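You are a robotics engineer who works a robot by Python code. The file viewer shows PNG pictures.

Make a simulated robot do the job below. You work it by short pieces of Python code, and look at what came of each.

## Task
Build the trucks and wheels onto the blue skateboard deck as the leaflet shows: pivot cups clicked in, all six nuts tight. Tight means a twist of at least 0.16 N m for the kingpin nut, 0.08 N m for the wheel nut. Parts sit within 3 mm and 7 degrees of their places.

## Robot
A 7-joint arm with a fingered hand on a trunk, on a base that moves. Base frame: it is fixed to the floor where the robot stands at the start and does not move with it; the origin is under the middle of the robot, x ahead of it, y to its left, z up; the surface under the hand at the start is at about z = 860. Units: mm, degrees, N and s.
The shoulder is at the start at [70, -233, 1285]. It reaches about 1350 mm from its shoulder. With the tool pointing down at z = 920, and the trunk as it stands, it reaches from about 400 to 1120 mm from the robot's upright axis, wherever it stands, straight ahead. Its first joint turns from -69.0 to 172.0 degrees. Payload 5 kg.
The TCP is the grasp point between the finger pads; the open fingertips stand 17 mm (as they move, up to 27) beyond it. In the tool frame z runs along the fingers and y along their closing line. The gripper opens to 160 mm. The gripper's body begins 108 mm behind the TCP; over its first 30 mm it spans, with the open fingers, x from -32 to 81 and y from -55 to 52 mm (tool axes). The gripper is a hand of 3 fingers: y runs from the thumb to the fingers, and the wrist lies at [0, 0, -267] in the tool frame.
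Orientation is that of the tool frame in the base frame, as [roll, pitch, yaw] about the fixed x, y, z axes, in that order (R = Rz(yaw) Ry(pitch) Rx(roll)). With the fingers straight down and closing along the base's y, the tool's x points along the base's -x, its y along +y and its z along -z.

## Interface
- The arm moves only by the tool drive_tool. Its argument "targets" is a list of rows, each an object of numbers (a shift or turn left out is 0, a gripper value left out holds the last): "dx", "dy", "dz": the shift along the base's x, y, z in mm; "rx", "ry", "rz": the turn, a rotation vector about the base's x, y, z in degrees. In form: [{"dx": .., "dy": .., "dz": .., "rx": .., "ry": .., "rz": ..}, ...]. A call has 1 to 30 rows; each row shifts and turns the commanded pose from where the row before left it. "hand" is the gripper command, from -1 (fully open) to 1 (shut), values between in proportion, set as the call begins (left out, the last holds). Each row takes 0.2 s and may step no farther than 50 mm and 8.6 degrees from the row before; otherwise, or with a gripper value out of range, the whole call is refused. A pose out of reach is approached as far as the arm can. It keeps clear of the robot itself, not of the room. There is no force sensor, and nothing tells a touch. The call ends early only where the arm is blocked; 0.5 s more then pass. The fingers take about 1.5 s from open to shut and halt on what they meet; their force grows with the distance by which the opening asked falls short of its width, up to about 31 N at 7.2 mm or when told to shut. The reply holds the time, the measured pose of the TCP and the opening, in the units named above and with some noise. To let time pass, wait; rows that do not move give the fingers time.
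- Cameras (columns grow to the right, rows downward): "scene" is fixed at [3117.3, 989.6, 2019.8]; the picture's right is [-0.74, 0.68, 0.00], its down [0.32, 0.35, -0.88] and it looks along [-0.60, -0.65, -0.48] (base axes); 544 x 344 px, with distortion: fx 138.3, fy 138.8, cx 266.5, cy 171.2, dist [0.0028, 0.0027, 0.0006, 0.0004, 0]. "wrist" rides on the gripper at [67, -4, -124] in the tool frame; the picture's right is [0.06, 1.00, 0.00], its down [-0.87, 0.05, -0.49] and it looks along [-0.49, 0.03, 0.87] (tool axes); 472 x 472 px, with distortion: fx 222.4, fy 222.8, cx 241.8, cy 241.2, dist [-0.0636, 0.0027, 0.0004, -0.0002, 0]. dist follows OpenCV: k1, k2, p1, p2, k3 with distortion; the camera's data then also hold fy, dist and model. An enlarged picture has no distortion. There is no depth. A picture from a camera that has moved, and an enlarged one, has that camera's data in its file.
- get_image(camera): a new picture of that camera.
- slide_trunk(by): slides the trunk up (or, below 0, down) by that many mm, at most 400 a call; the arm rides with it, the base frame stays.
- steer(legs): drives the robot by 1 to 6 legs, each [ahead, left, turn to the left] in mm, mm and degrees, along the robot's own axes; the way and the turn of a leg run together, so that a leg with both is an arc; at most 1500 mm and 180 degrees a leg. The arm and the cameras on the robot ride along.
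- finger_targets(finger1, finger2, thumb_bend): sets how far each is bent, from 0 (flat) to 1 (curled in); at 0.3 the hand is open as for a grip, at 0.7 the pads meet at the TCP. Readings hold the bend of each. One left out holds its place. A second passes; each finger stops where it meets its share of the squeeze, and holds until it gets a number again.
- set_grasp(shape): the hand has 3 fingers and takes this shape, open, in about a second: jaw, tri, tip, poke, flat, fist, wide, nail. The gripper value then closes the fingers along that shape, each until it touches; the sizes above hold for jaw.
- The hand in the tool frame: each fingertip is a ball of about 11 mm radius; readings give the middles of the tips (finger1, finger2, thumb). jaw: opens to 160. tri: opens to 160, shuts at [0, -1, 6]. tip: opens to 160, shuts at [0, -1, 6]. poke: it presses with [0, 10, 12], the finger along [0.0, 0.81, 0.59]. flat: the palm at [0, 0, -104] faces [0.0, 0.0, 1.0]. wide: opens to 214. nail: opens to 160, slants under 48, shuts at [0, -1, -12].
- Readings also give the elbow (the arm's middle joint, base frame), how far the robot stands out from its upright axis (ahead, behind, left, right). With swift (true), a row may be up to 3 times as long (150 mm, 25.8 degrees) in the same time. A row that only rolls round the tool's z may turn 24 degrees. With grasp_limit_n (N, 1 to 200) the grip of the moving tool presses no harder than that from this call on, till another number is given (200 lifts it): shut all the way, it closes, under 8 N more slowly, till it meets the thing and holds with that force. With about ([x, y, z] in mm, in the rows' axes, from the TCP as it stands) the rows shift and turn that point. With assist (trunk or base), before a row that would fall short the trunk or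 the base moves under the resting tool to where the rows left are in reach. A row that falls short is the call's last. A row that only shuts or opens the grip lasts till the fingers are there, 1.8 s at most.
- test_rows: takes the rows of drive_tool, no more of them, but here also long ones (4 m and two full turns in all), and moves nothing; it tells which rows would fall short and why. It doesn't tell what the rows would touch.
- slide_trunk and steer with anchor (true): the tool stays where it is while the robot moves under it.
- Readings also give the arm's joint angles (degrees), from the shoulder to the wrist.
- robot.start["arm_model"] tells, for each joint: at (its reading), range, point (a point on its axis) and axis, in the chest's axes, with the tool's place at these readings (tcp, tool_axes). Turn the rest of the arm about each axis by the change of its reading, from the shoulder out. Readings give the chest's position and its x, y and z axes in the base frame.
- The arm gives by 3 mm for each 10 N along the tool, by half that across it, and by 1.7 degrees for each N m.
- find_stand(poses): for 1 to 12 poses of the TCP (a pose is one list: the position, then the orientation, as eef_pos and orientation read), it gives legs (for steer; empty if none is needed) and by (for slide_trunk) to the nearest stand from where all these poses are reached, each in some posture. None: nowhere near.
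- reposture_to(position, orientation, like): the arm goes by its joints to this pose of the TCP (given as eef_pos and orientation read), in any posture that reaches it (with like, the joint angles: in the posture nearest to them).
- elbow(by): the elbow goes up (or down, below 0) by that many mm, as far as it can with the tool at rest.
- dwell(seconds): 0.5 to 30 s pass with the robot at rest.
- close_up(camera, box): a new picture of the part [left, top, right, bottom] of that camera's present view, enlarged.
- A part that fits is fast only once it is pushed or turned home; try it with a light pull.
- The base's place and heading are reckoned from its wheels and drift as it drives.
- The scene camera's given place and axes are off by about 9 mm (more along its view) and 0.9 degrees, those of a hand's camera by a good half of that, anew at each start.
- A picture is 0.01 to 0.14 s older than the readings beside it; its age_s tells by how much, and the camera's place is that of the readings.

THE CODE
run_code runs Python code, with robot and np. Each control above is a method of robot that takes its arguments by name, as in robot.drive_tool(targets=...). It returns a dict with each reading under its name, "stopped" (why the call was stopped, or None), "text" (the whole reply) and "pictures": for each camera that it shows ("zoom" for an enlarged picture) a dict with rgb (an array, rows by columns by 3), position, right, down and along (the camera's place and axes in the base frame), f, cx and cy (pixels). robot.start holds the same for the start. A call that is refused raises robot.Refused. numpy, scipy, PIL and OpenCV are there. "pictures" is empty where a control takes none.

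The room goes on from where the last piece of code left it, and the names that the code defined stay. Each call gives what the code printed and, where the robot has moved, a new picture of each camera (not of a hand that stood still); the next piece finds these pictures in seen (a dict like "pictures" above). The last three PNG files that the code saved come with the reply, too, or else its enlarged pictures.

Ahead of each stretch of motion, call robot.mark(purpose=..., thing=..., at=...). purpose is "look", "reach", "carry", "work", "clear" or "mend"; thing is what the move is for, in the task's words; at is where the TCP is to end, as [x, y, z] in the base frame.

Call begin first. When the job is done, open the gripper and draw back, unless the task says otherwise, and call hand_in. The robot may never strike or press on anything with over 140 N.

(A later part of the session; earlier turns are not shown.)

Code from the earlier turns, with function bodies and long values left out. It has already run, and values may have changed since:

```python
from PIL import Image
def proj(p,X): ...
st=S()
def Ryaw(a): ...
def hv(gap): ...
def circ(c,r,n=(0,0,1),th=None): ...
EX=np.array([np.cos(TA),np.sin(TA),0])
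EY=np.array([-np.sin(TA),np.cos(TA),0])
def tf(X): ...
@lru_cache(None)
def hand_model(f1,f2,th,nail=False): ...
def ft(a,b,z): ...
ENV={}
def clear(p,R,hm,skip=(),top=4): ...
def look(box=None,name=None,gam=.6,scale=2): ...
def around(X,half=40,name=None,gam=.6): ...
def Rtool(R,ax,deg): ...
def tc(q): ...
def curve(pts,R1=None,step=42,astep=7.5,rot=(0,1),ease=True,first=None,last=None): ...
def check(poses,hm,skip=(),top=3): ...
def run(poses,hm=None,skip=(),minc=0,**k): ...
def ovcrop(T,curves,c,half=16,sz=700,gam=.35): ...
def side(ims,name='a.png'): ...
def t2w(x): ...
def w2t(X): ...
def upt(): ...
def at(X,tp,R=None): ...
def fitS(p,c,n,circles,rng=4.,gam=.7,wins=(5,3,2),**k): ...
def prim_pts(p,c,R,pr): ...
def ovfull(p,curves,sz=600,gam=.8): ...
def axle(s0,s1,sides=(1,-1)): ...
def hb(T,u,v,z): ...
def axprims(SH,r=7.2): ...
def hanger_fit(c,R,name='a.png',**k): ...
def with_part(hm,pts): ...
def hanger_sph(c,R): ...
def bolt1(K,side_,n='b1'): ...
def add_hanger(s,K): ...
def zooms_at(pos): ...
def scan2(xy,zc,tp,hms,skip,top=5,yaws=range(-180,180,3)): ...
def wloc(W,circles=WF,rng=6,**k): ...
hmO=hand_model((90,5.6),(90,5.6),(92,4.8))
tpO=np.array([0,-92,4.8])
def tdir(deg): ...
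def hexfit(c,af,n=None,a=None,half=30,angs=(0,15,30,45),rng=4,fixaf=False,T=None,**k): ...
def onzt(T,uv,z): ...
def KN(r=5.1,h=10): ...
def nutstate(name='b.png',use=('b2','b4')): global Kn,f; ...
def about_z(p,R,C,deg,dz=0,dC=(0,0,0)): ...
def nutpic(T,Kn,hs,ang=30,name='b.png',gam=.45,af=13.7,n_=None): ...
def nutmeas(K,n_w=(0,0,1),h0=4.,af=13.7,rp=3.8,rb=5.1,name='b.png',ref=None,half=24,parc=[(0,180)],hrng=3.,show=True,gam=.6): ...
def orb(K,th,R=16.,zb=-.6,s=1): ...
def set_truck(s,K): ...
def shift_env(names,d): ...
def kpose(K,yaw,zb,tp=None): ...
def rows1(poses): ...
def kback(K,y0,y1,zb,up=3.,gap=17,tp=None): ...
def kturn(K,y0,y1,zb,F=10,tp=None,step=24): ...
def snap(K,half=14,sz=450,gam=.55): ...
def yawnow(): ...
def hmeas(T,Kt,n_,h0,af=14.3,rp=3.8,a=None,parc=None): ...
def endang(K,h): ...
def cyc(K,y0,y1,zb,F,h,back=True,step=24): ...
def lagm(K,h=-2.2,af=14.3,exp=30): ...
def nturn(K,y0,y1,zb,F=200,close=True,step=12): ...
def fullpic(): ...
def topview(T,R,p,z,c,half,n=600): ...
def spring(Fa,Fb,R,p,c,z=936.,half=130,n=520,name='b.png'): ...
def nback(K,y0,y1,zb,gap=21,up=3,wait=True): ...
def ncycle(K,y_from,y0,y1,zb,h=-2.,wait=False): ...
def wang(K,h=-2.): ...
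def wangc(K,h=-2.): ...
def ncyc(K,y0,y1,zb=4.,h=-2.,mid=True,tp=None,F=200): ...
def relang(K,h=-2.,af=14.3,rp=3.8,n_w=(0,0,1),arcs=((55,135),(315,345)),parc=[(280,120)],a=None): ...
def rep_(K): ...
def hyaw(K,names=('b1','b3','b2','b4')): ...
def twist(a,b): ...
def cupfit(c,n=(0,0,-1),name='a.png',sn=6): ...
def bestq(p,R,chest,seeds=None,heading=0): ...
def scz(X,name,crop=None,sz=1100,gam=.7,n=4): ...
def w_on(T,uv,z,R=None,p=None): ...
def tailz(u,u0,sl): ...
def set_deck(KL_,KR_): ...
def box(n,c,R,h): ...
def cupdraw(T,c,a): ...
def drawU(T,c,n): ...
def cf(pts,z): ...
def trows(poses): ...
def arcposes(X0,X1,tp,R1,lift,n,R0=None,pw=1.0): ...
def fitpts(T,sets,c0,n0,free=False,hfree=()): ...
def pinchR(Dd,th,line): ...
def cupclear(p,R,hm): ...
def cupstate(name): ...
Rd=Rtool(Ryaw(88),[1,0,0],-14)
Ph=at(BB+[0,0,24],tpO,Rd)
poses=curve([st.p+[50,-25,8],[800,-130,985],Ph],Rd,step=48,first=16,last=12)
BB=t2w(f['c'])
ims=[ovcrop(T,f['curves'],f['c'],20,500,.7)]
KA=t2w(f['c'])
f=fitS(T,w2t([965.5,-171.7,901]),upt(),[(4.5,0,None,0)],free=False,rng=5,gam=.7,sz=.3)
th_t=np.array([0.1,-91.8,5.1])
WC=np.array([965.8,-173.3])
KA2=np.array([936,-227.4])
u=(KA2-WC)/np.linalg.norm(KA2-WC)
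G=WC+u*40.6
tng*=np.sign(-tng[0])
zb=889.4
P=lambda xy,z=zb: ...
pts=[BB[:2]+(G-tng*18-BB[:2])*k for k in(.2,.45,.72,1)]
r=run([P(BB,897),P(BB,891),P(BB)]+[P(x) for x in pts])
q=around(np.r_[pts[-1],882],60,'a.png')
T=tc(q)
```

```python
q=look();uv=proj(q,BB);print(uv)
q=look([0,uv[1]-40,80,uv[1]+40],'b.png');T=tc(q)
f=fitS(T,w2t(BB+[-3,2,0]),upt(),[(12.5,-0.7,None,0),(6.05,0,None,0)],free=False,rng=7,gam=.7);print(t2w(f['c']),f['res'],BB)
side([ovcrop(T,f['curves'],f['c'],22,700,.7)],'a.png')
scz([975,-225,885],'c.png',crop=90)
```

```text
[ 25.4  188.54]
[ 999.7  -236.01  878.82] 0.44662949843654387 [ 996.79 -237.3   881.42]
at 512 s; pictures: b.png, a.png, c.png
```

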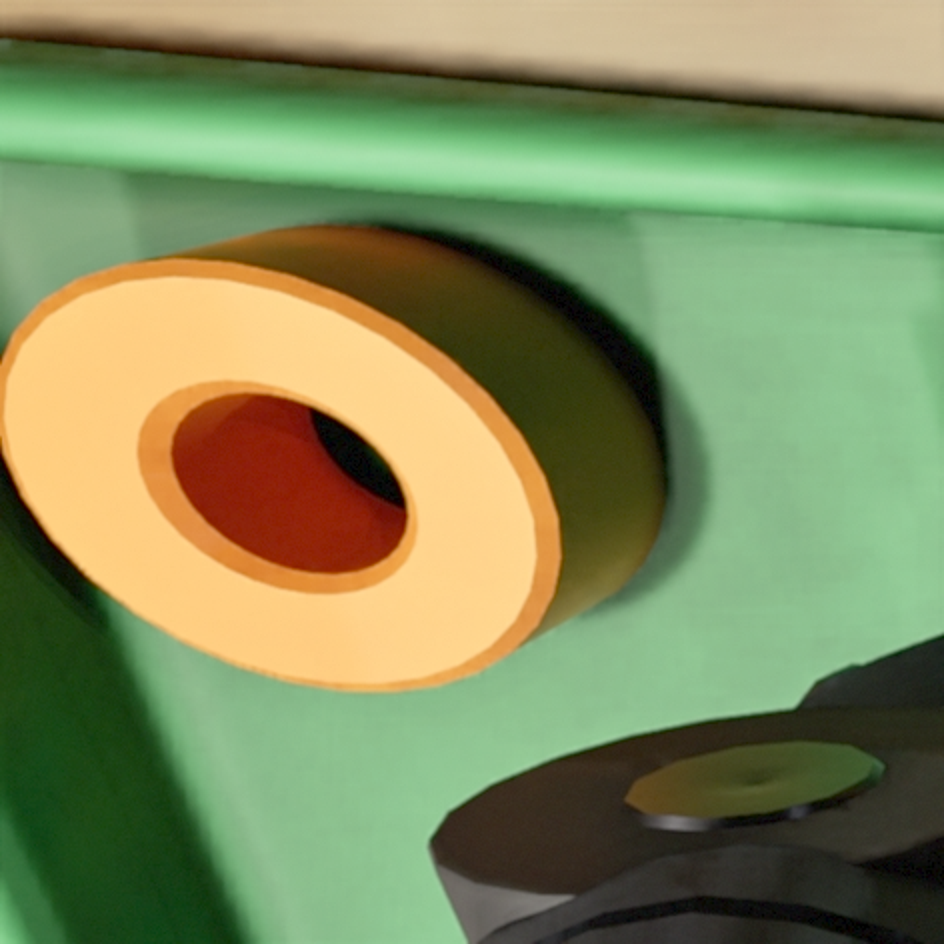

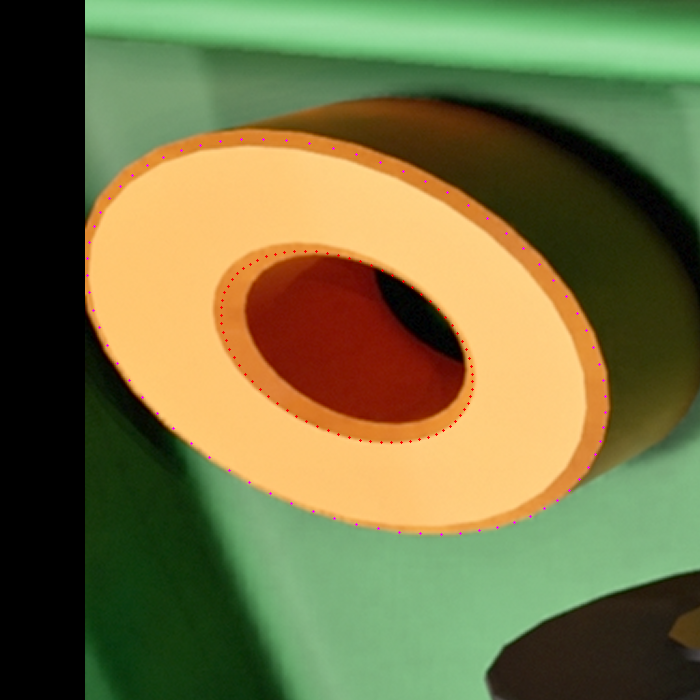

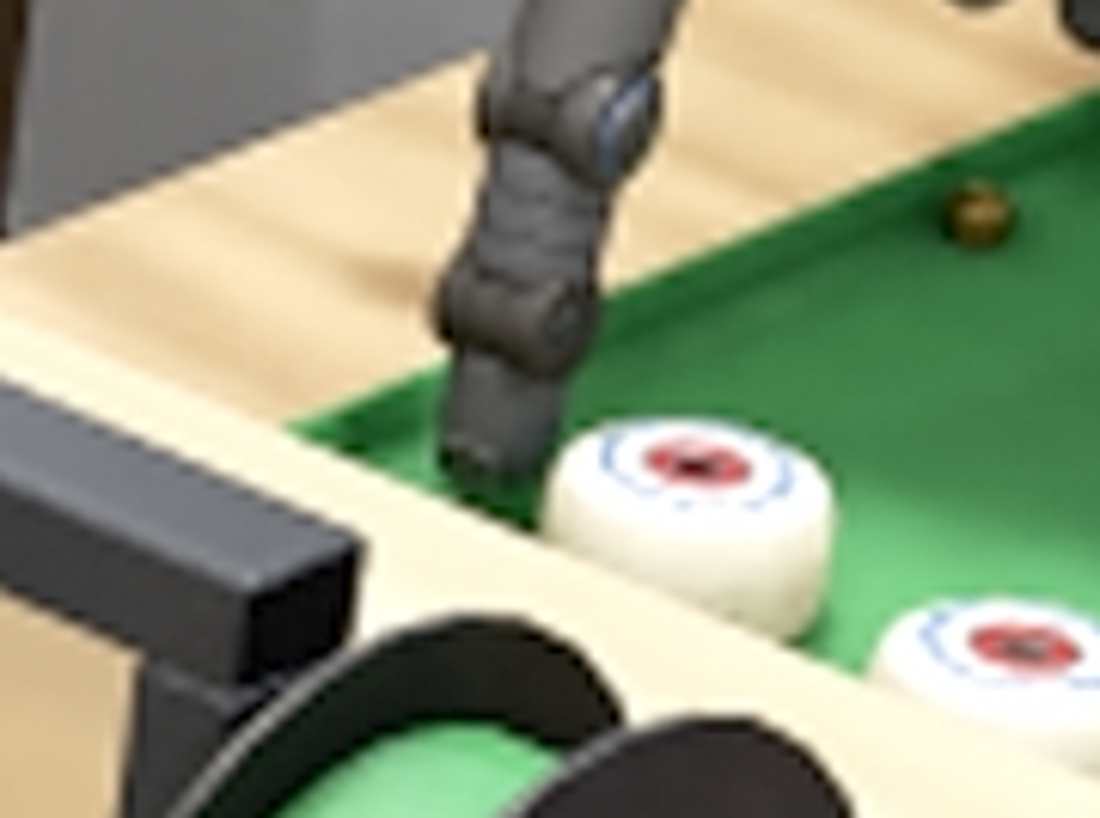

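```python
camT=np.array(T['position'])
o1=np.array([908.95,-233.93,934.41])+Rd.apply(camT);o2=t2w(camT)
d1=BB-o1;d2=t2w(f['c'])-o2;d1/=np.linalg.norm(d1);d2/=np.linalg.norm(d2)
s=np.linalg.lstsq(np.c_[d1,-d2],o2-o1,rcond=None)[0];print(o1+d1*s[0],o2+d2*s[1])
# height of the bushing from its side wall in this picture
cB=f['c'];best=[]
sets=[(12.5,0,[(560,525),(548,470),(500,400),(420,330),(330,283),(230,260),(150,259)]),(12.5,-12,[(668,480),(650,410),(590,335),(500,268),(420,235),(340,226)])]
c,n,hh,res=fitpts(T,sets,cB,upt(),hfree=(1,));print(t2w(c),hh-12,res)
```

```text
[ 995.83 -238.21  884.09] [ 996.07 -237.44  884.43]
[ 999.15 -236.56  878.  ] [-12.35] 1.8012609334815328
at 512 s; pictures: none, as the robot has not moved
```

```python
BB=np.array([996.6,-237.4,882.])
robot.mark(purpose='mend',thing='orange bushing',at=P(BB,885)[0].tolist())
x0=t2w(th_t)[:2]
r=run([P(x0+(BB[:2]-x0)*.3,896),P(x0+(BB[:2]-x0)*.75,898),P(BB,895),P(BB,888.5),P(BB,885.3)]);print(r['fingertips'])
q=around(BB,50,'a.png');T=tc(q)
```

```text
t 513.8 cmd [ 908.82 -234.23  912.46] meas-cmd [ 3.46 -0.1   1.46] rot [-0.11 -1.19 -0.11] gap 159.8 q [94, 28, -132, 48, -74, 33, -70] 
[[15.3, 90.2, 6.1], [-15.2, 91.2, 6.4], [0.3, -93.0, 4.7]]
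at 514 s; pictures: scene, wrist, a.png
```

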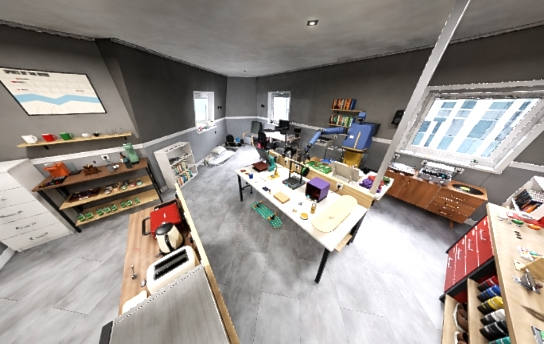

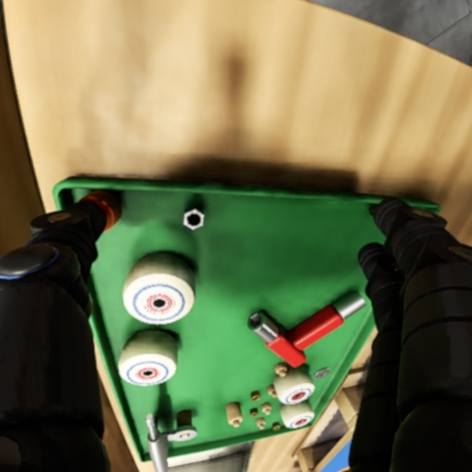

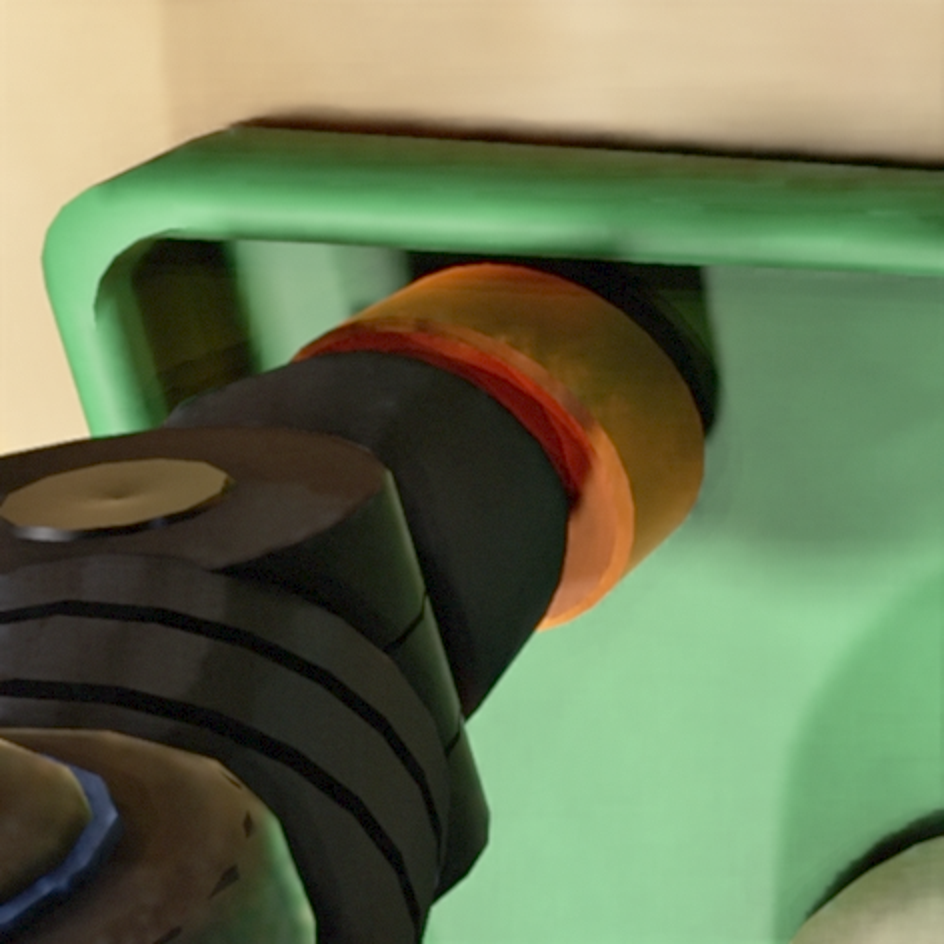

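```python
zb=885.8;dr=(G-tng*18-BB[:2]);dr/=np.linalg.norm(dr)
robot.mark(purpose='work',thing='orange bushing',at=P(G+tng*40,zb)[0].tolist())
r=run([P(BB[:2]+dr*k,zb) for k in (4,9,14,19)]);print(r['fingertips'])
q=around(np.r_[BB[:2]+dr*10,882],55,'a.png');T=tc(q)
```

```text
t 515.3 cmd [ 892.34 -224.78  912.96] meas-cmd [2.34 0.8  2.87] rot [-0.15 -1.28 -0.2 ] gap 159.8 q [95, 31, -129, 54, -74, 30, -66] 
[[15.3, 90.2, 6.1], [-15.2, 91.2, 6.4], [-0.7, -92.2, 3.4]]
at 515 s; pictures: scene, wrist, a.png
```

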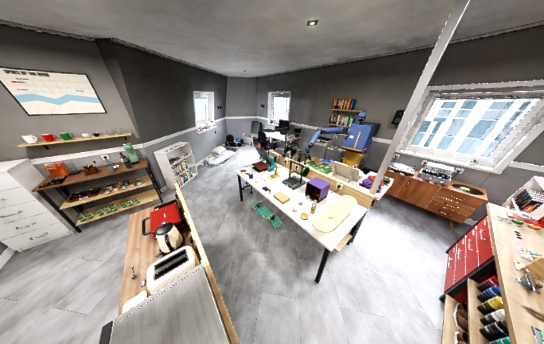

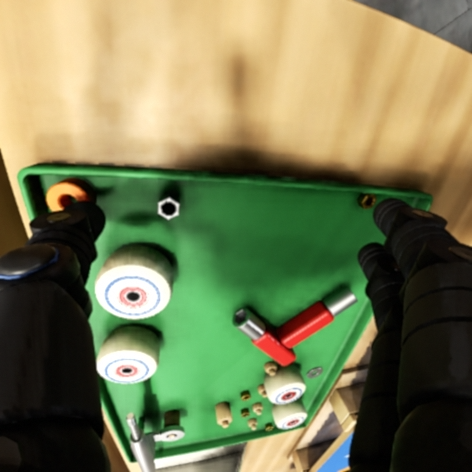

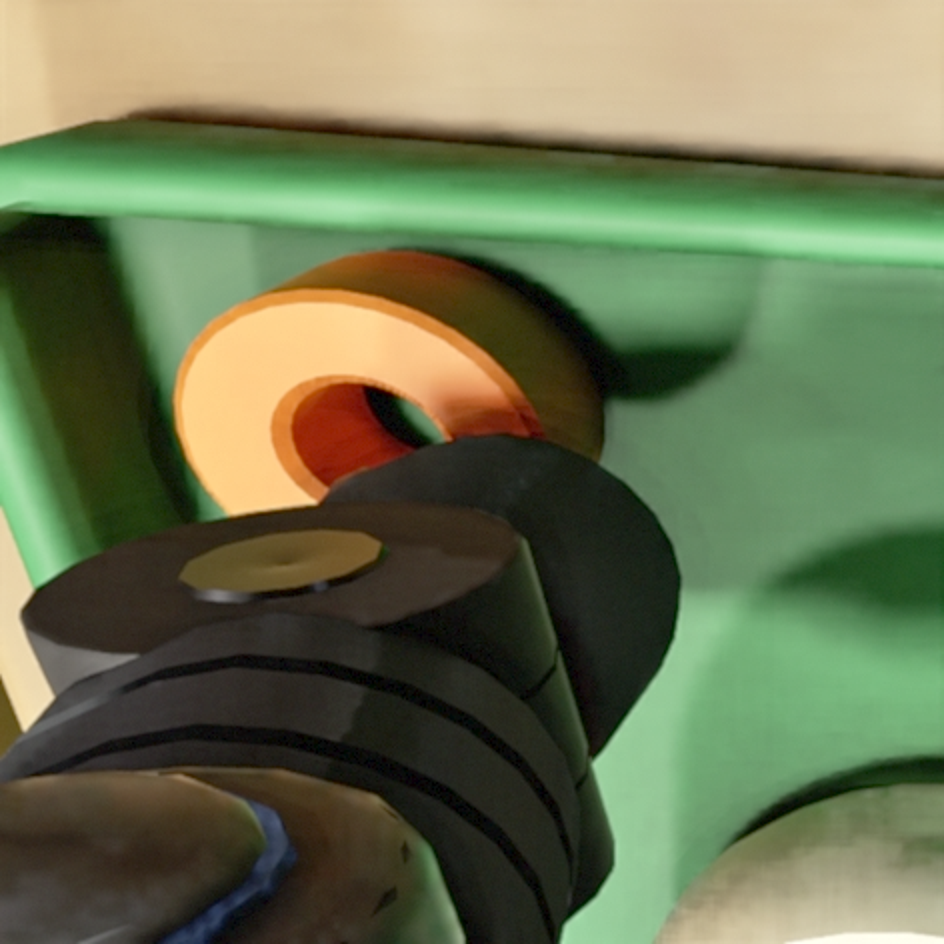

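```python
Re=Rtool(Ryaw(118),[1,0,0],2);print(Re.as_matrix())
P=lambda xy,z:(at([xy[0],xy[1],z],th_t,Re),Re)
path=[BB[:2],G-tng*18,G,G+tng*20,G+tng*42]
print([clear(*P(x,888),hmO,skip=('bushB',),top=2) for x in path])
poses=[(st.p+[0,0,9],st.R)]+arcposes(t2w(th_t)+[0,0,9],np.r_[BB[:2],902],th_t,Re,12,5)
print(check(poses,hmO,skip=('bushB',)))
robot.mark(purpose='mend',thing='orange bushing',at=P(BB,888)[0].tolist())
r=run(poses,hmO,skip=('bushB',),minc=3);print(r['fingertips'])
q=around(BB,45,'b.png');T=tc(q)
f=fitS(T,w2t(BB),upt(),[(12.5,-0.7,[(200,40)],0),(6.05,0,[(230,30)],0)],free=False,rng=5,gam=.7,sz=.3);print(t2w(f['c']),f['res'],t2w(np.array(r['fingertips'][2])))
side([ovcrop(T,f['curves'],f['c'],22,700,.7)],'a.png')
```

```text
[[ 0.47 -0.88  0.03]
 [-0.88 -0.47  0.02]
 [ 0.   -0.03 -1.  ]]
[[(4.7, 'bench', 'f12'), (6.9, 'wallR', 'th2')], [(4.7, 'bench', 'f12'), (7.8, 'wheelC', 'th2')], [(3.7, 'wheelC', 'th2'), (4.7, 'bench', 'f12')], [(4.7, 'bench', 'f12'), (7.8, 'wheelC', 'th2')], [(4.7, 'bench', 'f12'), (8.8, 'floor', 'th2')]]
[(9.5, 'floor', 'th2', 0), (12.5, 'bench', 'th2', 0), (14.7, 'wallR', 'th2', 0)]
clear [(9.5, 'floor', 'th2', 0), (12.5, 'bench', 'th2', 0), (14.7, 'wallR', 'th2', 0)] 6
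t 517.0 cmd [ 915.39 -280.47  903.89] meas-cmd [0.08 1.16 1.11] rot [-0.45  0.2  -0.11] gap 159.7 q [97, 42, -126, 65, -61, 17, -91] 
[[15.3, 90.2, 6.1], [-15.2, 91.2, 6.4], [-0.1, -91.5, 4.8]]
[ 995.8  -237.84  881.91] 0.2718467305763537 [ 996.23 -237.37  902.29]
at 517 s; pictures: scene, wrist, b.png, a.png
```

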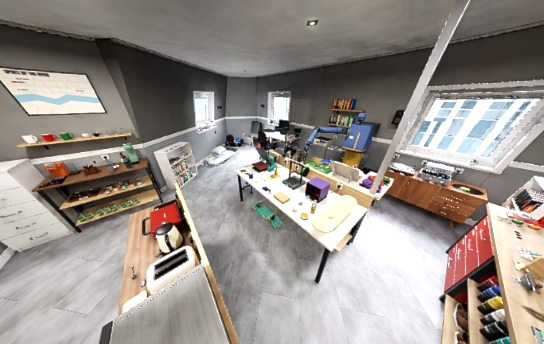

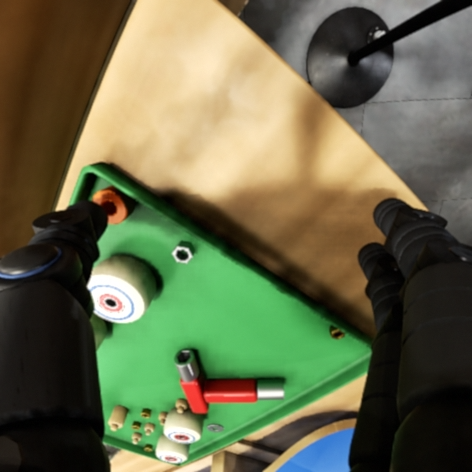

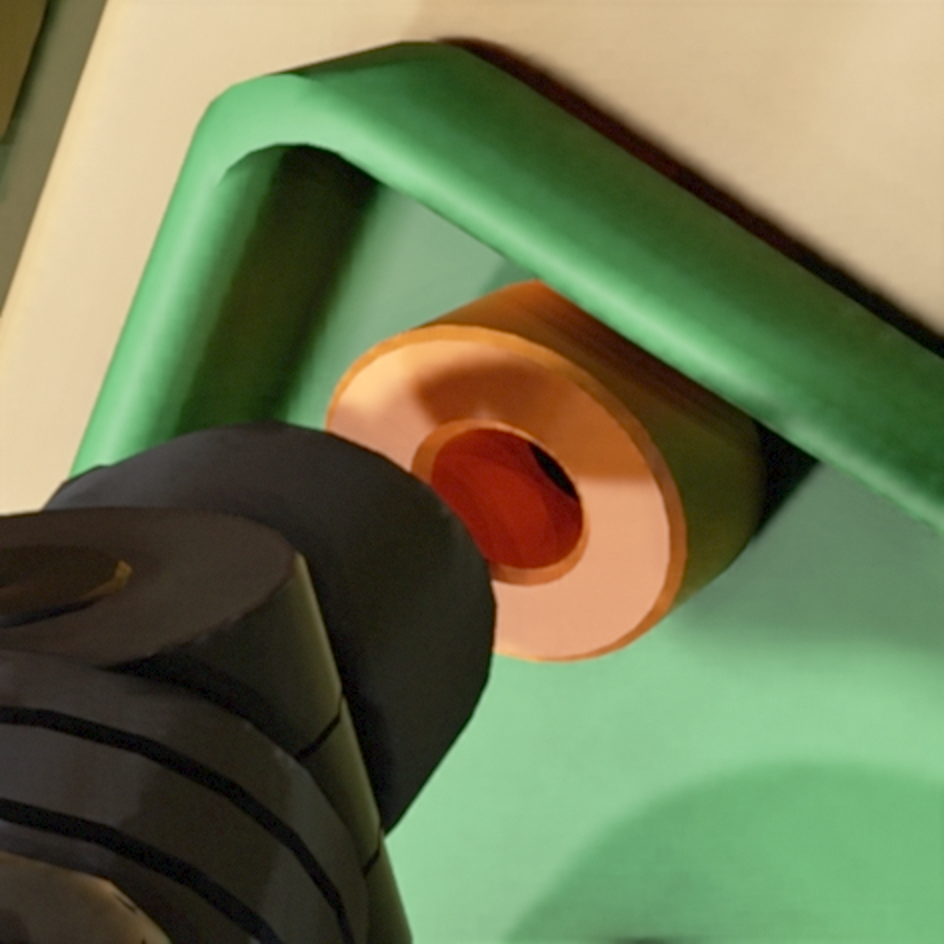

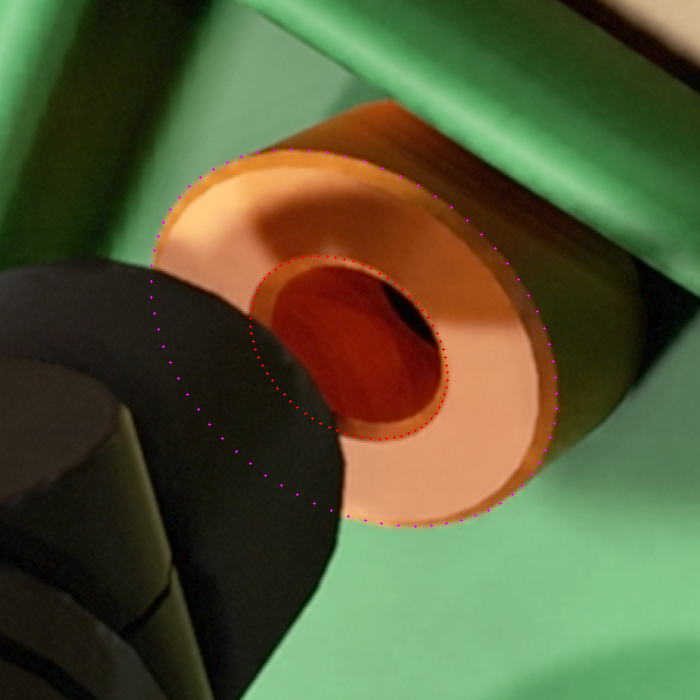

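```python
BB=np.array([995.6,-237.9,882.])
print([((w_on(T,np.array(p)/2.,z)-BB)@np.c_[EX,EY]).round(1) for p,z in(((380,182),868),((290,420),868),((215,190),882),((140,420),882),((400,190),882),((900,505),882))])
dr=(G-tng*18-BB[:2]);dr/=np.linalg.norm(dr)
robot.mark(purpose='work',thing='orange bushing',at=P(G+tng*40,888)[0].tolist())
r=run([P(BB,894),P(BB,888.5),P(BB,887.3),P(BB,887.3)]+[P(BB[:2]+dr*k,887.5) for k in (4,10,16,21)]);print(r['fingertips'])
q=around(np.r_[BB[:2]+dr*12,882],55,'a.png');T=tc(q)
```

```text
[array([20.6, -8.4]), array([20.1, 13.6]), array([23.1, -9.5]), array([22.6,  9.7]), array([ 13.3, -17.1]), array([-22.5, -17.3])]
t 519.1 cmd [ 896.43 -270.09  889.39] meas-cmd [0.93 0.91 1.71] rot [ 0.17 -0.62 -0.48] gap 159.4 q [94, 44, -122, 69, -61, 12, -90] 
[[15.3, 90.2, 6.1], [-15.2, 91.2, 6.4], [-0.7, -94.5, 3.6]]
at 520 s; pictures: scene, wrist, a.png
```

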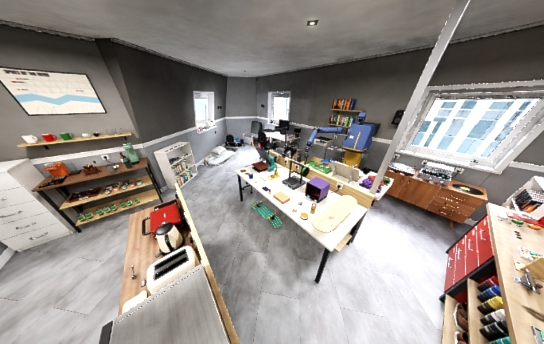

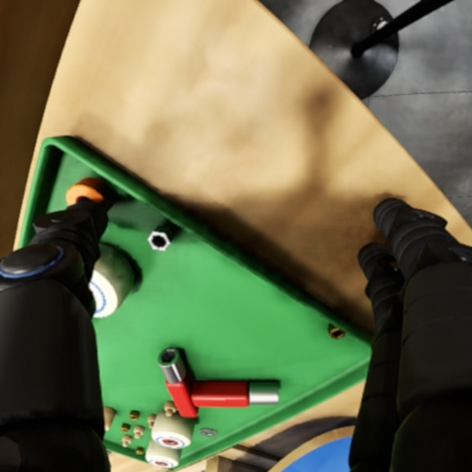

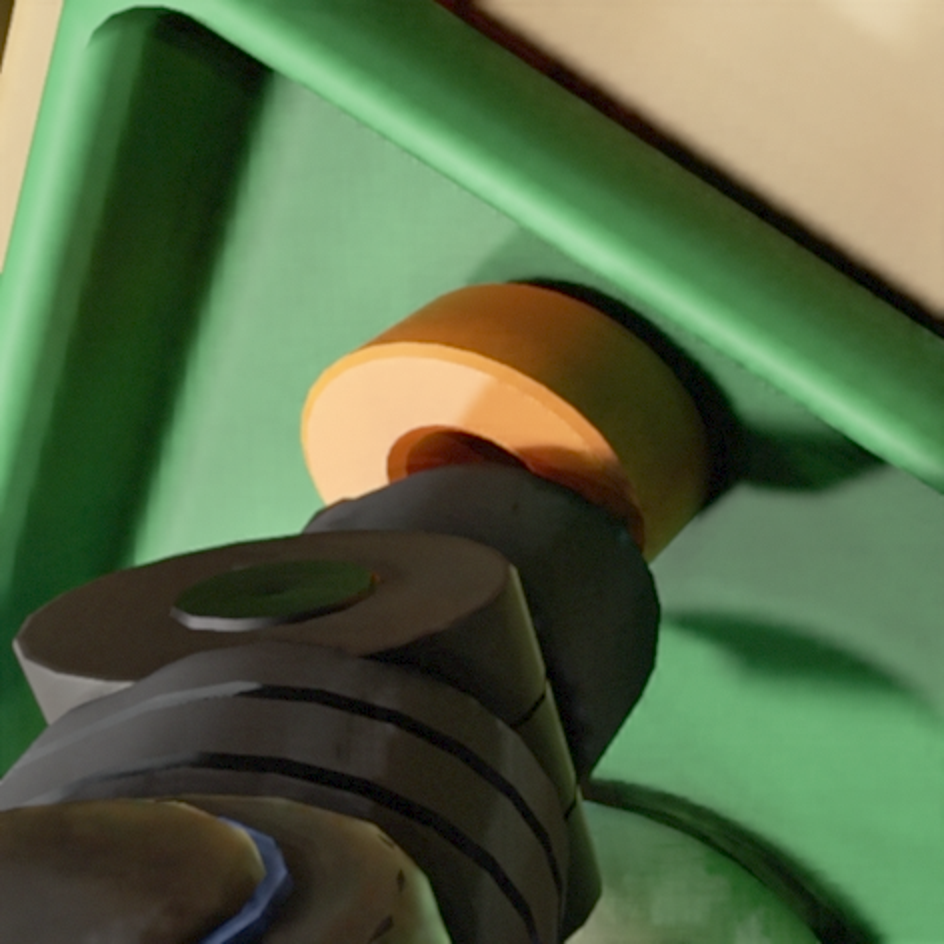

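```python
sets=[(12.5,-0.7,[(302,420),(318,382),(360,352),(410,341),(470,350),(540,385),(600,435),(635,495),(312,478)]),(6.05,0,[(387,462),(398,436),(430,425),(470,430),(510,450)]),(12.5,-13,[(500,284),(560,293),(630,330),(690,395),(708,460)])]
c,n,hh,res=fitpts(T,sets,w2t(np.r_[BB[:2]+dr*13,882]),upt(),free=True);print(t2w(c),st.R.apply(n),res)
c,n,hh,res=fitpts(T,sets,w2t(np.r_[BB[:2]+dr*13,882]),upt());B2=t2w(c);print(B2,res,tf(B2),t2w(np.array(r['fingertips'][2])))
```

```text
[ 985.95 -230.49  879.93] [-0.13  0.09  0.99] 1.412817439788473
[ 984.02 -233.14  884.36] 5.301764834870828 [1000.59 -146.49  884.36] [ 979.6  -225.08  889.09]
at 520 s; pictures: none, as the robot has not moved
```

```python
Re=Rtool(Ryaw(118),[1,0,0],-3)
C0=ft([1022.5,-154,0])[:2];x0=t2w(th_t)[:2];print(C0,x0)
poses=[(st.p+[0,0,7],st.R),P(x0*.6+C0*.4,899),P(x0*.1+C0*.9,897),P(C0,893)]
robot.mark(purpose='work',thing='orange bushing',at=P(G+tng*20,880)[0].tolist())
r=run(poses,hmO,skip=('bushB',),minc=1);print(r['fingertips'])
def bloc(B,arcs=None):
    q=around(np.r_[B[:2],882],42);T=tc(q)
    f=fitS(T,w2t(np.r_[B[:2],882]),upt(),[(12.5,-0.7,arcs,0),(6.05,0,arcs,0)],free=False,rng=6,gam=.7,sz=.2);B=t2w(f['c']);side([ovcrop(T,f['curves'],f['c'],30,800,.7)],'a.png')
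    tt=t2w(np.array(st.last['fingertips'][2]));print('bush',B,tf(B),round(f['res'],2),'thumb',tt,'dist',np.linalg.norm((B-tt)[:2]).round(1),'dir',np.degrees(np.arctan2(*(B-tt)[1::-1])).round());return B
B2=bloc(np.array([987.7,-231.7]),[(230,90)])
```

```text
Traceback (most recent call last):
  File "code292", line 2, in <module>
    C0=ft([1022.5,-154,0])[:2];x0=t2w(th_t)[:2];print(C0,x0)
       ~~^^^^^^^^^^^^^^^^^
TypeError: ft() missing 2 required positional arguments: 'b' and 'z'
at 520 s; pictures: none, as the robot has not moved
```

```python
C0=np.array(ft(1022.5,-154,0))[:2];x0=t2w(th_t)[:2];print(C0,x0)
poses=[(st.p+[0,0,7],st.R),P(x0*.6+C0*.4,899),P(x0*.1+C0*.9,897),P(C0,893)]
robot.mark(purpose='work',thing='orange bushing',at=P(G+tng*20,880)[0].tolist())
r=run(poses,hmO,skip=('bushB',),minc=1);print(r['fingertips'])
def bloc(B,arcs=None):
    q=around(np.r_[B[:2],882],42);T=tc(q)
    f=fitS(T,w2t(np.r_[B[:2],882]),upt(),[(12.5,-0.7,arcs,0),(6.05,0,arcs,0)],free=False,rng=6,gam=.7,sz=.2);B=t2w(f['c']);side([ovcrop(T,f['curves'],f['c'],30,800,.7)],'a.png')
    tt=t2w(np.array(st.last['fingertips'][2]));print('bush',B,tf(B),round(f['res'],2),'thumb',tt,'dist',np.linalg.norm((B-tt)[:2]).round(1),'dir',np.degrees(np.arctan2(*(B-tt)[1::-1])).round());return B
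B2=bloc(np.array([987.7,-231.7]),[(300,120)])
```

```text
[1005.19 -242.53] [ 977.64 -227.02]
clear [(4.3, 'wallF', 'th2', 3), (5.3, 'wallR', 'th2', 3), (6.5, 'bench', 'f12', 0)] 4
t 520.9 cmd [ 924.43 -285.36  902.9 ] meas-cmd [-0.11  0.21  0.93] rot [ 0.06  0.16 -0.57] gap 159.3 q [94, 37, -124, 56, -67, 19, -96] 
[[15.3, 90.2, 6.1], [-15.2, 91.2, 6.4], [0.3, -92.4, 5.2]]
bush [ 987.86 -230.49  881.82] [1004.19 -143.51  881.82] 0.33 thumb [1005.81 -242.43  892.87] dist 21.6 dir 146.0
at 521 s; pictures: scene, wrist, a.png
```

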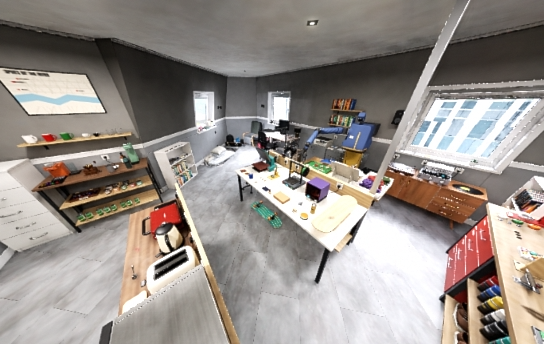

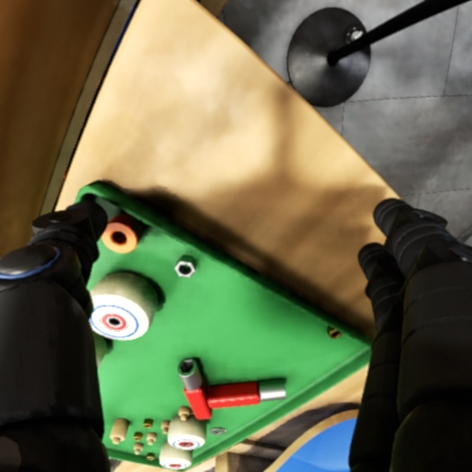

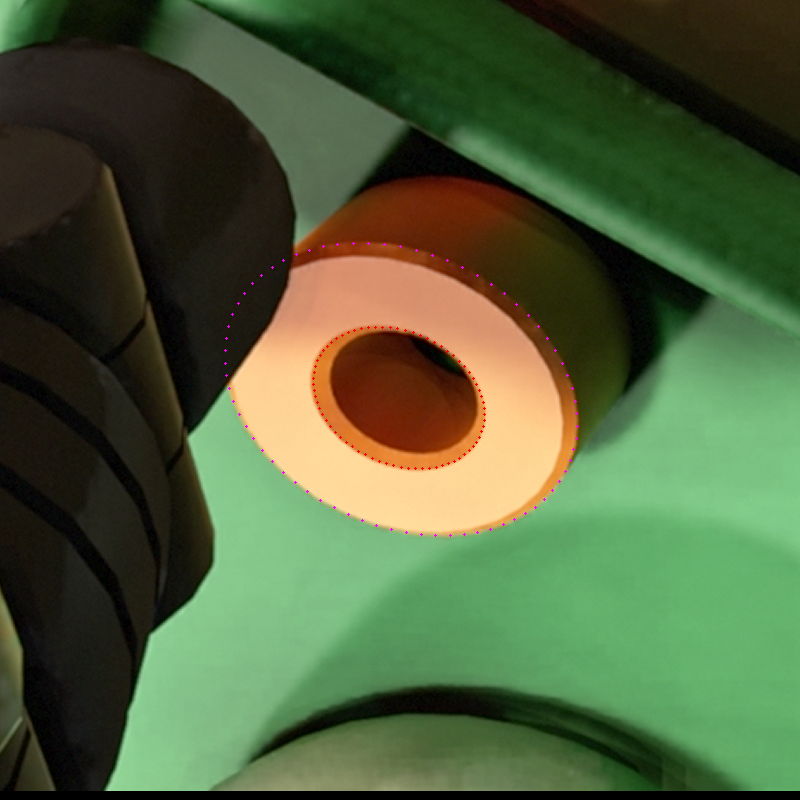

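```python
dr=np.array([np.cos(np.radians(150)),np.sin(np.radians(150))]);S=B2[:2]-dr*22.3;print(tf(np.r_[S,0]))
r=run([P(S,889),P(S+dr*.5,886),P(S+dr*4.5,883),P(S+dr*10,880.3),P(S+dr*18,880),P(S+dr*25,880)]);print(r['fingertips'])
B2=bloc(B2[:2]+dr*26,[(300,120)])
```

```text
[1024.4  -152.94    0.  ]
t 523.1 cmd [ 904.76 -271.96  889.9 ] meas-cmd [ 0.48  0.19 -1.08] rot [-0.07  0.03 -0.52] gap 159.5 q [94, 39, -123, 61, -66, 16, -93] 
[[15.3, 90.2, 6.1], [-15.2, 91.2, 6.4], [0.3, -92.4, 5.2]]
bush [ 966.49 -211.86  882.06] [ 981.28 -126.82  882.06] 0.59 thumb [ 986.14 -229.04  879.87] dist 26.1 dir 139.0
at 523 s; pictures: scene, wrist, a.png
```

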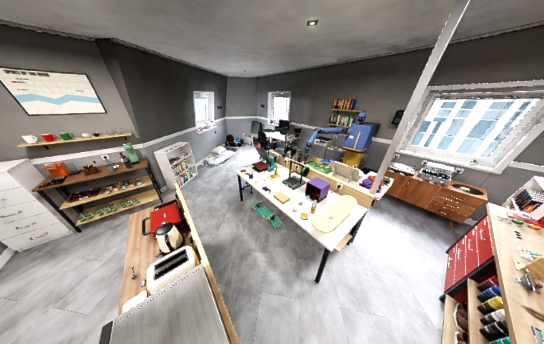

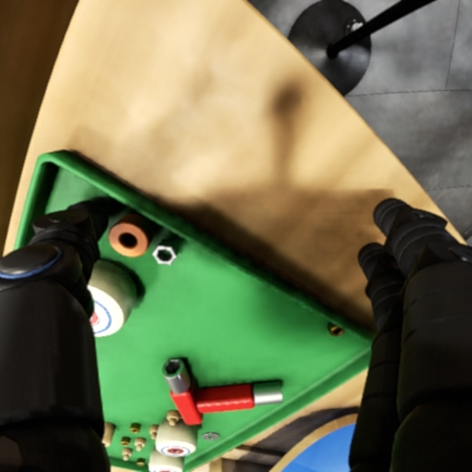

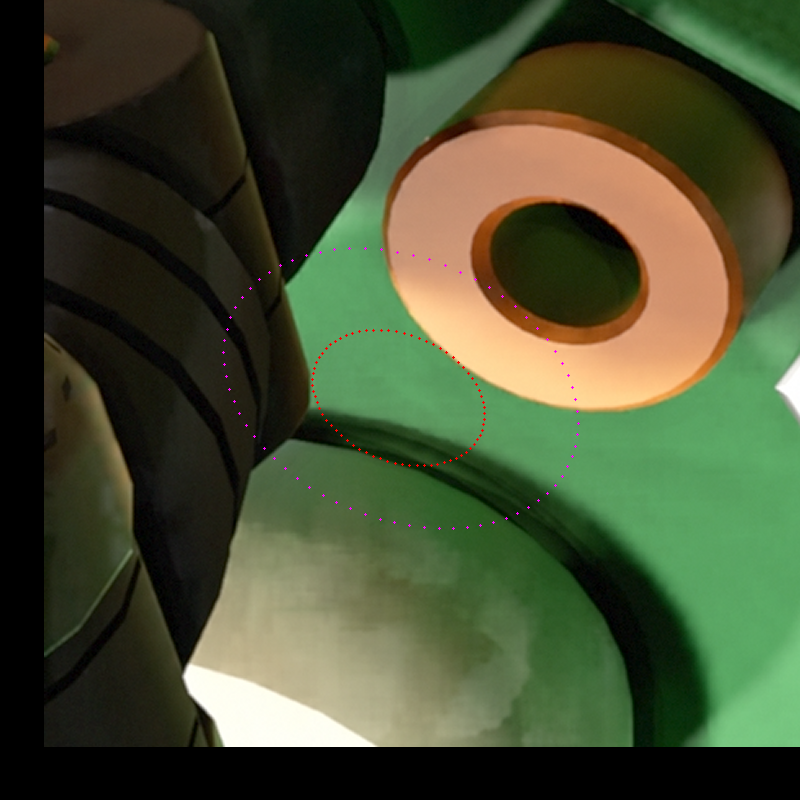

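```python
q=around(np.array([965,-222,882.]),42);T=tc(q)
B2=bloc(np.array([961.,-226.]),None)
q=around([936.2,-227,878],30);T=tc(q);f=fitS(T,w2t([936.2,-227,877.5]),upt(),[(5.1,0,None,0)],free=False,rng=5,gam=.7,sz=.05);KA=t2w(f['c']);print(KA)
ENV['wheelC']=('cyl',WC.copy(),27,867.8,901);ENV['knutA']=('cyl',KA[:2].copy(),8,867.8,878)
hmB=hand_model((22,6),(22,6),(26,5));hmB2=hand_model((25,6),(25,6),(25,5))
for X in (B2[:2],G-tng*15,G,G+tng*10,G+tng*20,G+tng*30):
    print(X,[(nm,scan2(X,880.6,tp,[hm],['bushB'],top=1,yaws=range(-110,200,5))[0]) for nm,tp,hm in(('3',np.array([0,-1.5,5.5]),hmB),('f1',np.array([7.5,0,5.5]),hmB2),('f2',np.array([-7.5,0,5.5]),hmB2))])
```

```text
bush [ 959.87 -228.55  882.1 ] [ 976.14 -144.02  882.1 ] 0.48 thumb [ 986.14 -229.04  879.87] dist 26.3 dir 179.0
[ 935.67 -225.53  876.38]
[ 959.87 -228.55] [('3', (-4.5, 85, 'knutA', 'f22')), ('f1', (-3.8, -80, 'wallR', 'f22')), ('f2', (-5.0, 65, 'wallR', 'th2'))]
[ 959.35 -216.1 ] [('3', (-0.7, -110, 'knutA', 'th2')), ('f1', (-6.5, -110, 'knutA', 'th2')), ('f2', (0.6, -110, 'wheelC', 'th2'))]
[ 946.21 -208.86] [('3', (0.9, 70, 'wheelC', 'f22')), ('f1', (-0.4, -110, 'wheelC', 'f12')), ('f2', (3.8, 65, 'knutA', 'f12'))]
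[ 937.45 -204.04] [('3', (3.6, 60, 'wheelC', 'f22')), ('f1', (-1.1, 60, 'wheelC', 'th2')), ('f2', (6.5, 75, 'knutA', 'th2'))]
[ 928.69 -199.21] [('3', (1.4, 60, 'knutA', 'th2')), ('f1', (1.6, 45, 'wheelC', 'f22')), ('f2', (1.3, 80, 'wheelC', 'th2'))]
[ 919.93 -194.39] [('3', (1.1, 60, 'knutA', 'th2')), ('f1', (1.5, 45, 'knutA', 'th2')), ('f2', (2.8, 5, 'wheelC', 'f22'))]
at 523 s; pictures: a.png
```

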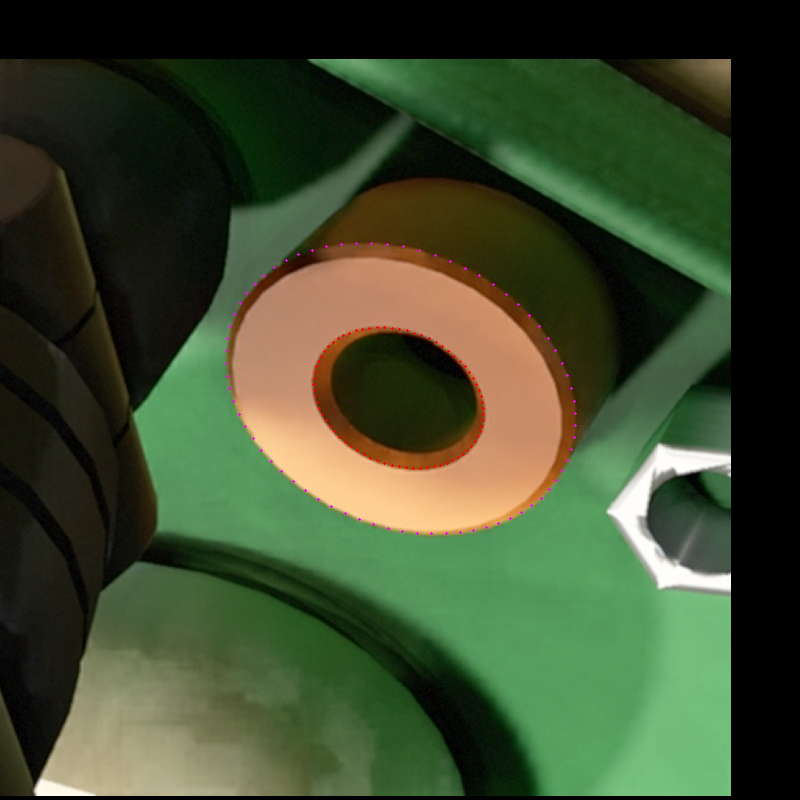

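```python
Re=Rtool(Ryaw(118),[1,0,0],1.5)
x0=t2w(th_t)[:2];Bc=B2[:2]+[0,-1];dr=np.array([np.cos(np.radians(103)),np.sin(np.radians(103))])
poses=[(st.p+[1,0,9],st.R),P(x0*.7+Bc*.3,899),P(x0*.15+Bc*.85,898),P(Bc,893),P(Bc,888),P(Bc,887.3)]+[P(Bc+dr*k,887.5) for k in (5,11,16)]+[P(Bc+dr*16,893),P(Bc+dr*10,904)]
robot.mark(purpose='work',thing='orange bushing',at=poses[-3][0].tolist())
r=run(poses,hmO,skip=('bushB',),minc=1);print(r['fingertips'])
B2=bloc(B2[:2]+dr*8,[(230,60)])
```

```text
clear [(3.6, 'wheelC', 'th2', 8), (3.8, 'floor', 'th2', 0), (5.5, 'bench', 'f12', 5)] 11
t 525.8 cmd [ 876.43 -262.86  906.7 ] meas-cmd [0.44 0.71 1.12] rot [-0.06  0.05 -0.33] gap 159.6 q [96, 46, -120, 73, -64, 11, -89] 
[[15.3, 90.2, 6.1], [-15.2, 91.2, 6.4], [0.3, -92.4, 5.2]]
bush [ 959.87 -223.69  882.26] [ 975.71 -139.18  882.26] 0.34 thumb [ 958.25 -219.7   903.92] dist 4.3 dir -68.0
at 526 s; pictures: scene, wrist, a.png
```

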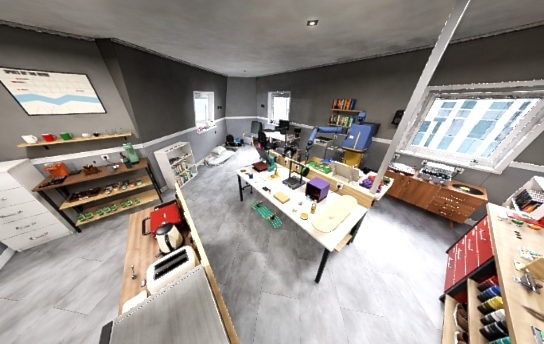

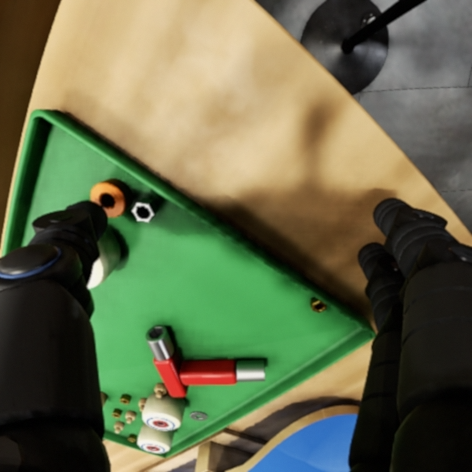

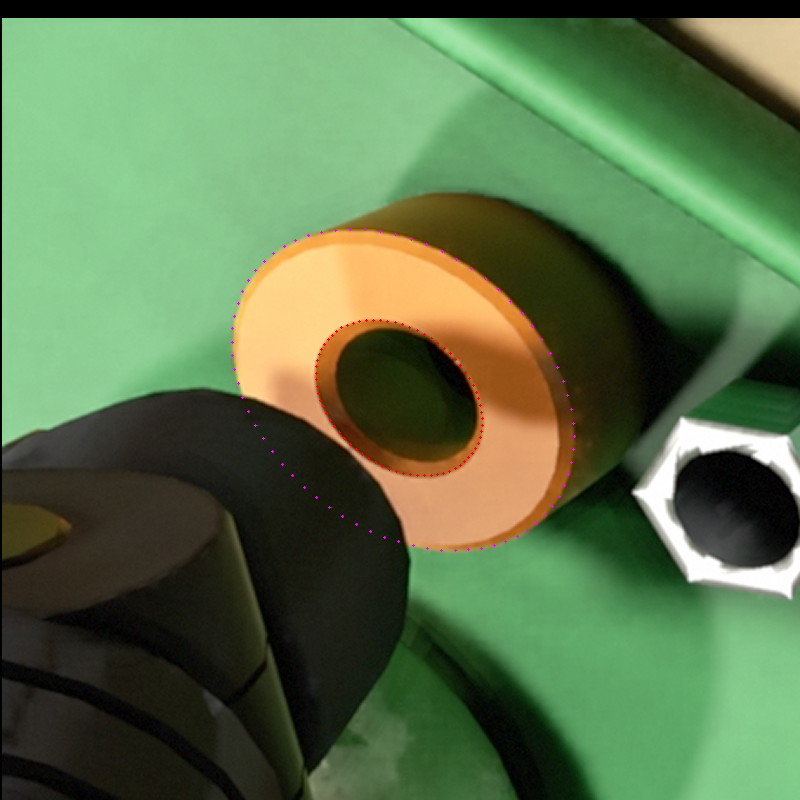

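```python
az=138.;dr=np.array([np.cos(np.radians(az)),np.sin(np.radians(az)),0]);Rb=Ryaw(az-90)
hm74=hand_model((47,6),(47,6),(49,5));tpB=np.array([0,-1.5,5.6])
for L_ in (22,25,28,31):
    X=np.r_[B2[:2],880.7]+dr*L_;p=at(X,tpB,Rb);y0=L_+1.5+25.5
    hm_=hand_model((y0-2,6),(y0-2,6),(y0,5))
    print(L_,X,clear(p,Rb,hmB,skip=('bushB','floor','bench'),top=2),clear(p,Rb,hm_,skip=('bushB','floor','bench'),top=2))
```

```text
22 [ 943.52 -208.97  880.7 ] [(-7.0, 'wheelC', 'f22'), (7.4, 'knutA', 'th2')] [(-0.5, 'wallR', 'th2'), (10.9, 'wheelC', 'f22')]
25 [ 941.29 -206.96  880.7 ] [(-5.3, 'wheelC', 'f22'), (5.3, 'knutA', 'th2')] [(-0.2, 'wallR', 'th2'), (16.1, 'wheelC', 'f22')]
28 [ 939.06 -204.95  880.7 ] [(-3.5, 'wheelC', 'f22'), (3.4, 'knutA', 'th2')] [(-0.1, 'wallR', 'th2'), (21.4, 'wheelC', 'f22')]
31 [ 936.83 -202.94  880.7 ] [(-1.5, 'wheelC', 'f22'), (1.8, 'knutA', 'th2')] [(0.1, 'wallR', 'th2'), (23.7, 'wallF', 'th2')]
at 526 s; pictures: none, as the robot has not moved
```

```python
Rb=Ryaw(60);az=140.;dr=np.array([np.cos(np.radians(az)),np.sin(np.radians(az)),0])
for gap in (52,58,64):
    y_=gap/2+11;hm_=hand_model((y_-1,6),(y_-1,6),(y_+1.5,5));tt=np.array([0,-y_-1.5,5.2])
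    S=np.r_[B2[:2],881]-dr*26;p0=at(S,tt,Rb)
    push=31-(y_+1.5-24.5);p1=p0+push*np.array([np.cos(np.radians(134)),np.sin(np.radians(134)),0])
    print(gap,push,clear(p0,Rb,hm_,skip=('bushB','floor','bench'),top=3),clear(p1,Rb,hm_,skip=('bushB','floor','bench'),top=2),p1+Rb.apply(tpB),clear(p1,Rb,hmB,skip=('bushB','floor','bench'),top=3))
```

```text
52 17.0 [(0.1, 'wallR', 'th2'), (8.2, 'wheelC', 'f22'), (10.6, 'knutA', 'f12')] [(10.7, 'wallR', 'th2'), (13.6, 'knutA', 'th2')] [ 935.93 -209.67  880.6 ] [(3.1, 'knutA', 'th2'), (6.3, 'wheelC', 'f22'), (14.9, 'wallR', 'th2')]
58 14.0 [(0.2, 'wallR', 'th2'), (12.2, 'wheelC', 'f22'), (16.4, 'knutA', 'f12')] [(8.9, 'wallR', 'th2'), (15.9, 'knutA', 'th2')] [ 935.42 -210.33  880.6 ] [(2.6, 'knutA', 'th2'), (6.9, 'wheelC', 'f22'), (14.3, 'wallR', 'th2')]
64 11.0 [(0.3, 'wallR', 'th2'), (16.5, 'wheelC', 'f22'), (18.6, 'wallF', 'th1')] [(7.3, 'wallR', 'th2'), (18.3, 'knutA', 'th2')] [ 934.9  -210.99  880.6 ] [(2.0, 'knutA', 'th2'), (7.6, 'wheelC', 'f22'), (13.7, 'wallR', 'th2')]
at 526 s; pictures: none, as the robot has not moved
```

```python
hm52=hand_model((36,6),(36,6),(38.5,5));tt=np.array([0,-38.5,5.2]);S=np.r_[B2[:2],881]-dr*26;p0=at(S,tt,Rb)
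poses=curve([st.p+[5,8,22],(st.p+p0)/2+[0,0,42],p0+[0,0,34],p0+[0,0,13]],Rb,step=16,rot=(.05,.8),first=10,last=8);print(len(poses),check(poses[:4],hmO),check(poses,hm52))
robot.mark(purpose='reach',thing='orange bushing',at=p0.tolist())
r=run(poses,hm52,skip=('bushB',),minc=2,hand=hv(52));print(r['fingertips'])
B2=bloc(B2,None)
```

```text
10 [(10.5, 'wheelC', 'th2', 0), (23.4, 'knutA', 'th2', 0), (26.4, 'bench', 'f12', 0)] [(0.4, 'bushB', 'th2', 9), (5.7, 'wallR', 'th2', 9), (8.2, 'wheelC', 'f22', 9)]
clear [(5.7, 'wallR', 'th2', 9), (8.2, 'wheelC', 'f22', 9), (13.7, 'floor', 'f12', 9)] 10
t 528.3 cmd [ 946.44 -221.15  899.2 ] meas-cmd [ 0.85 -0.57 -0.24] rot [ 0.    0.09 -0.28] gap 50.9 q [88, 37, -110, 56, -72, 10, -38] 
[[15.3, 36.1, 6.8], [-14.7, 35.7, 6.7], [0.2, -38.3, 5.0]]
bush [ 959.08 -225.51  882.6 ] [ 975.08 -141.06  882.6 ] 0.53 thumb [ 979.51 -240.47  894.2 ] dist 25.3 dir 144.0
at 528 s; pictures: scene, wrist, a.png
```

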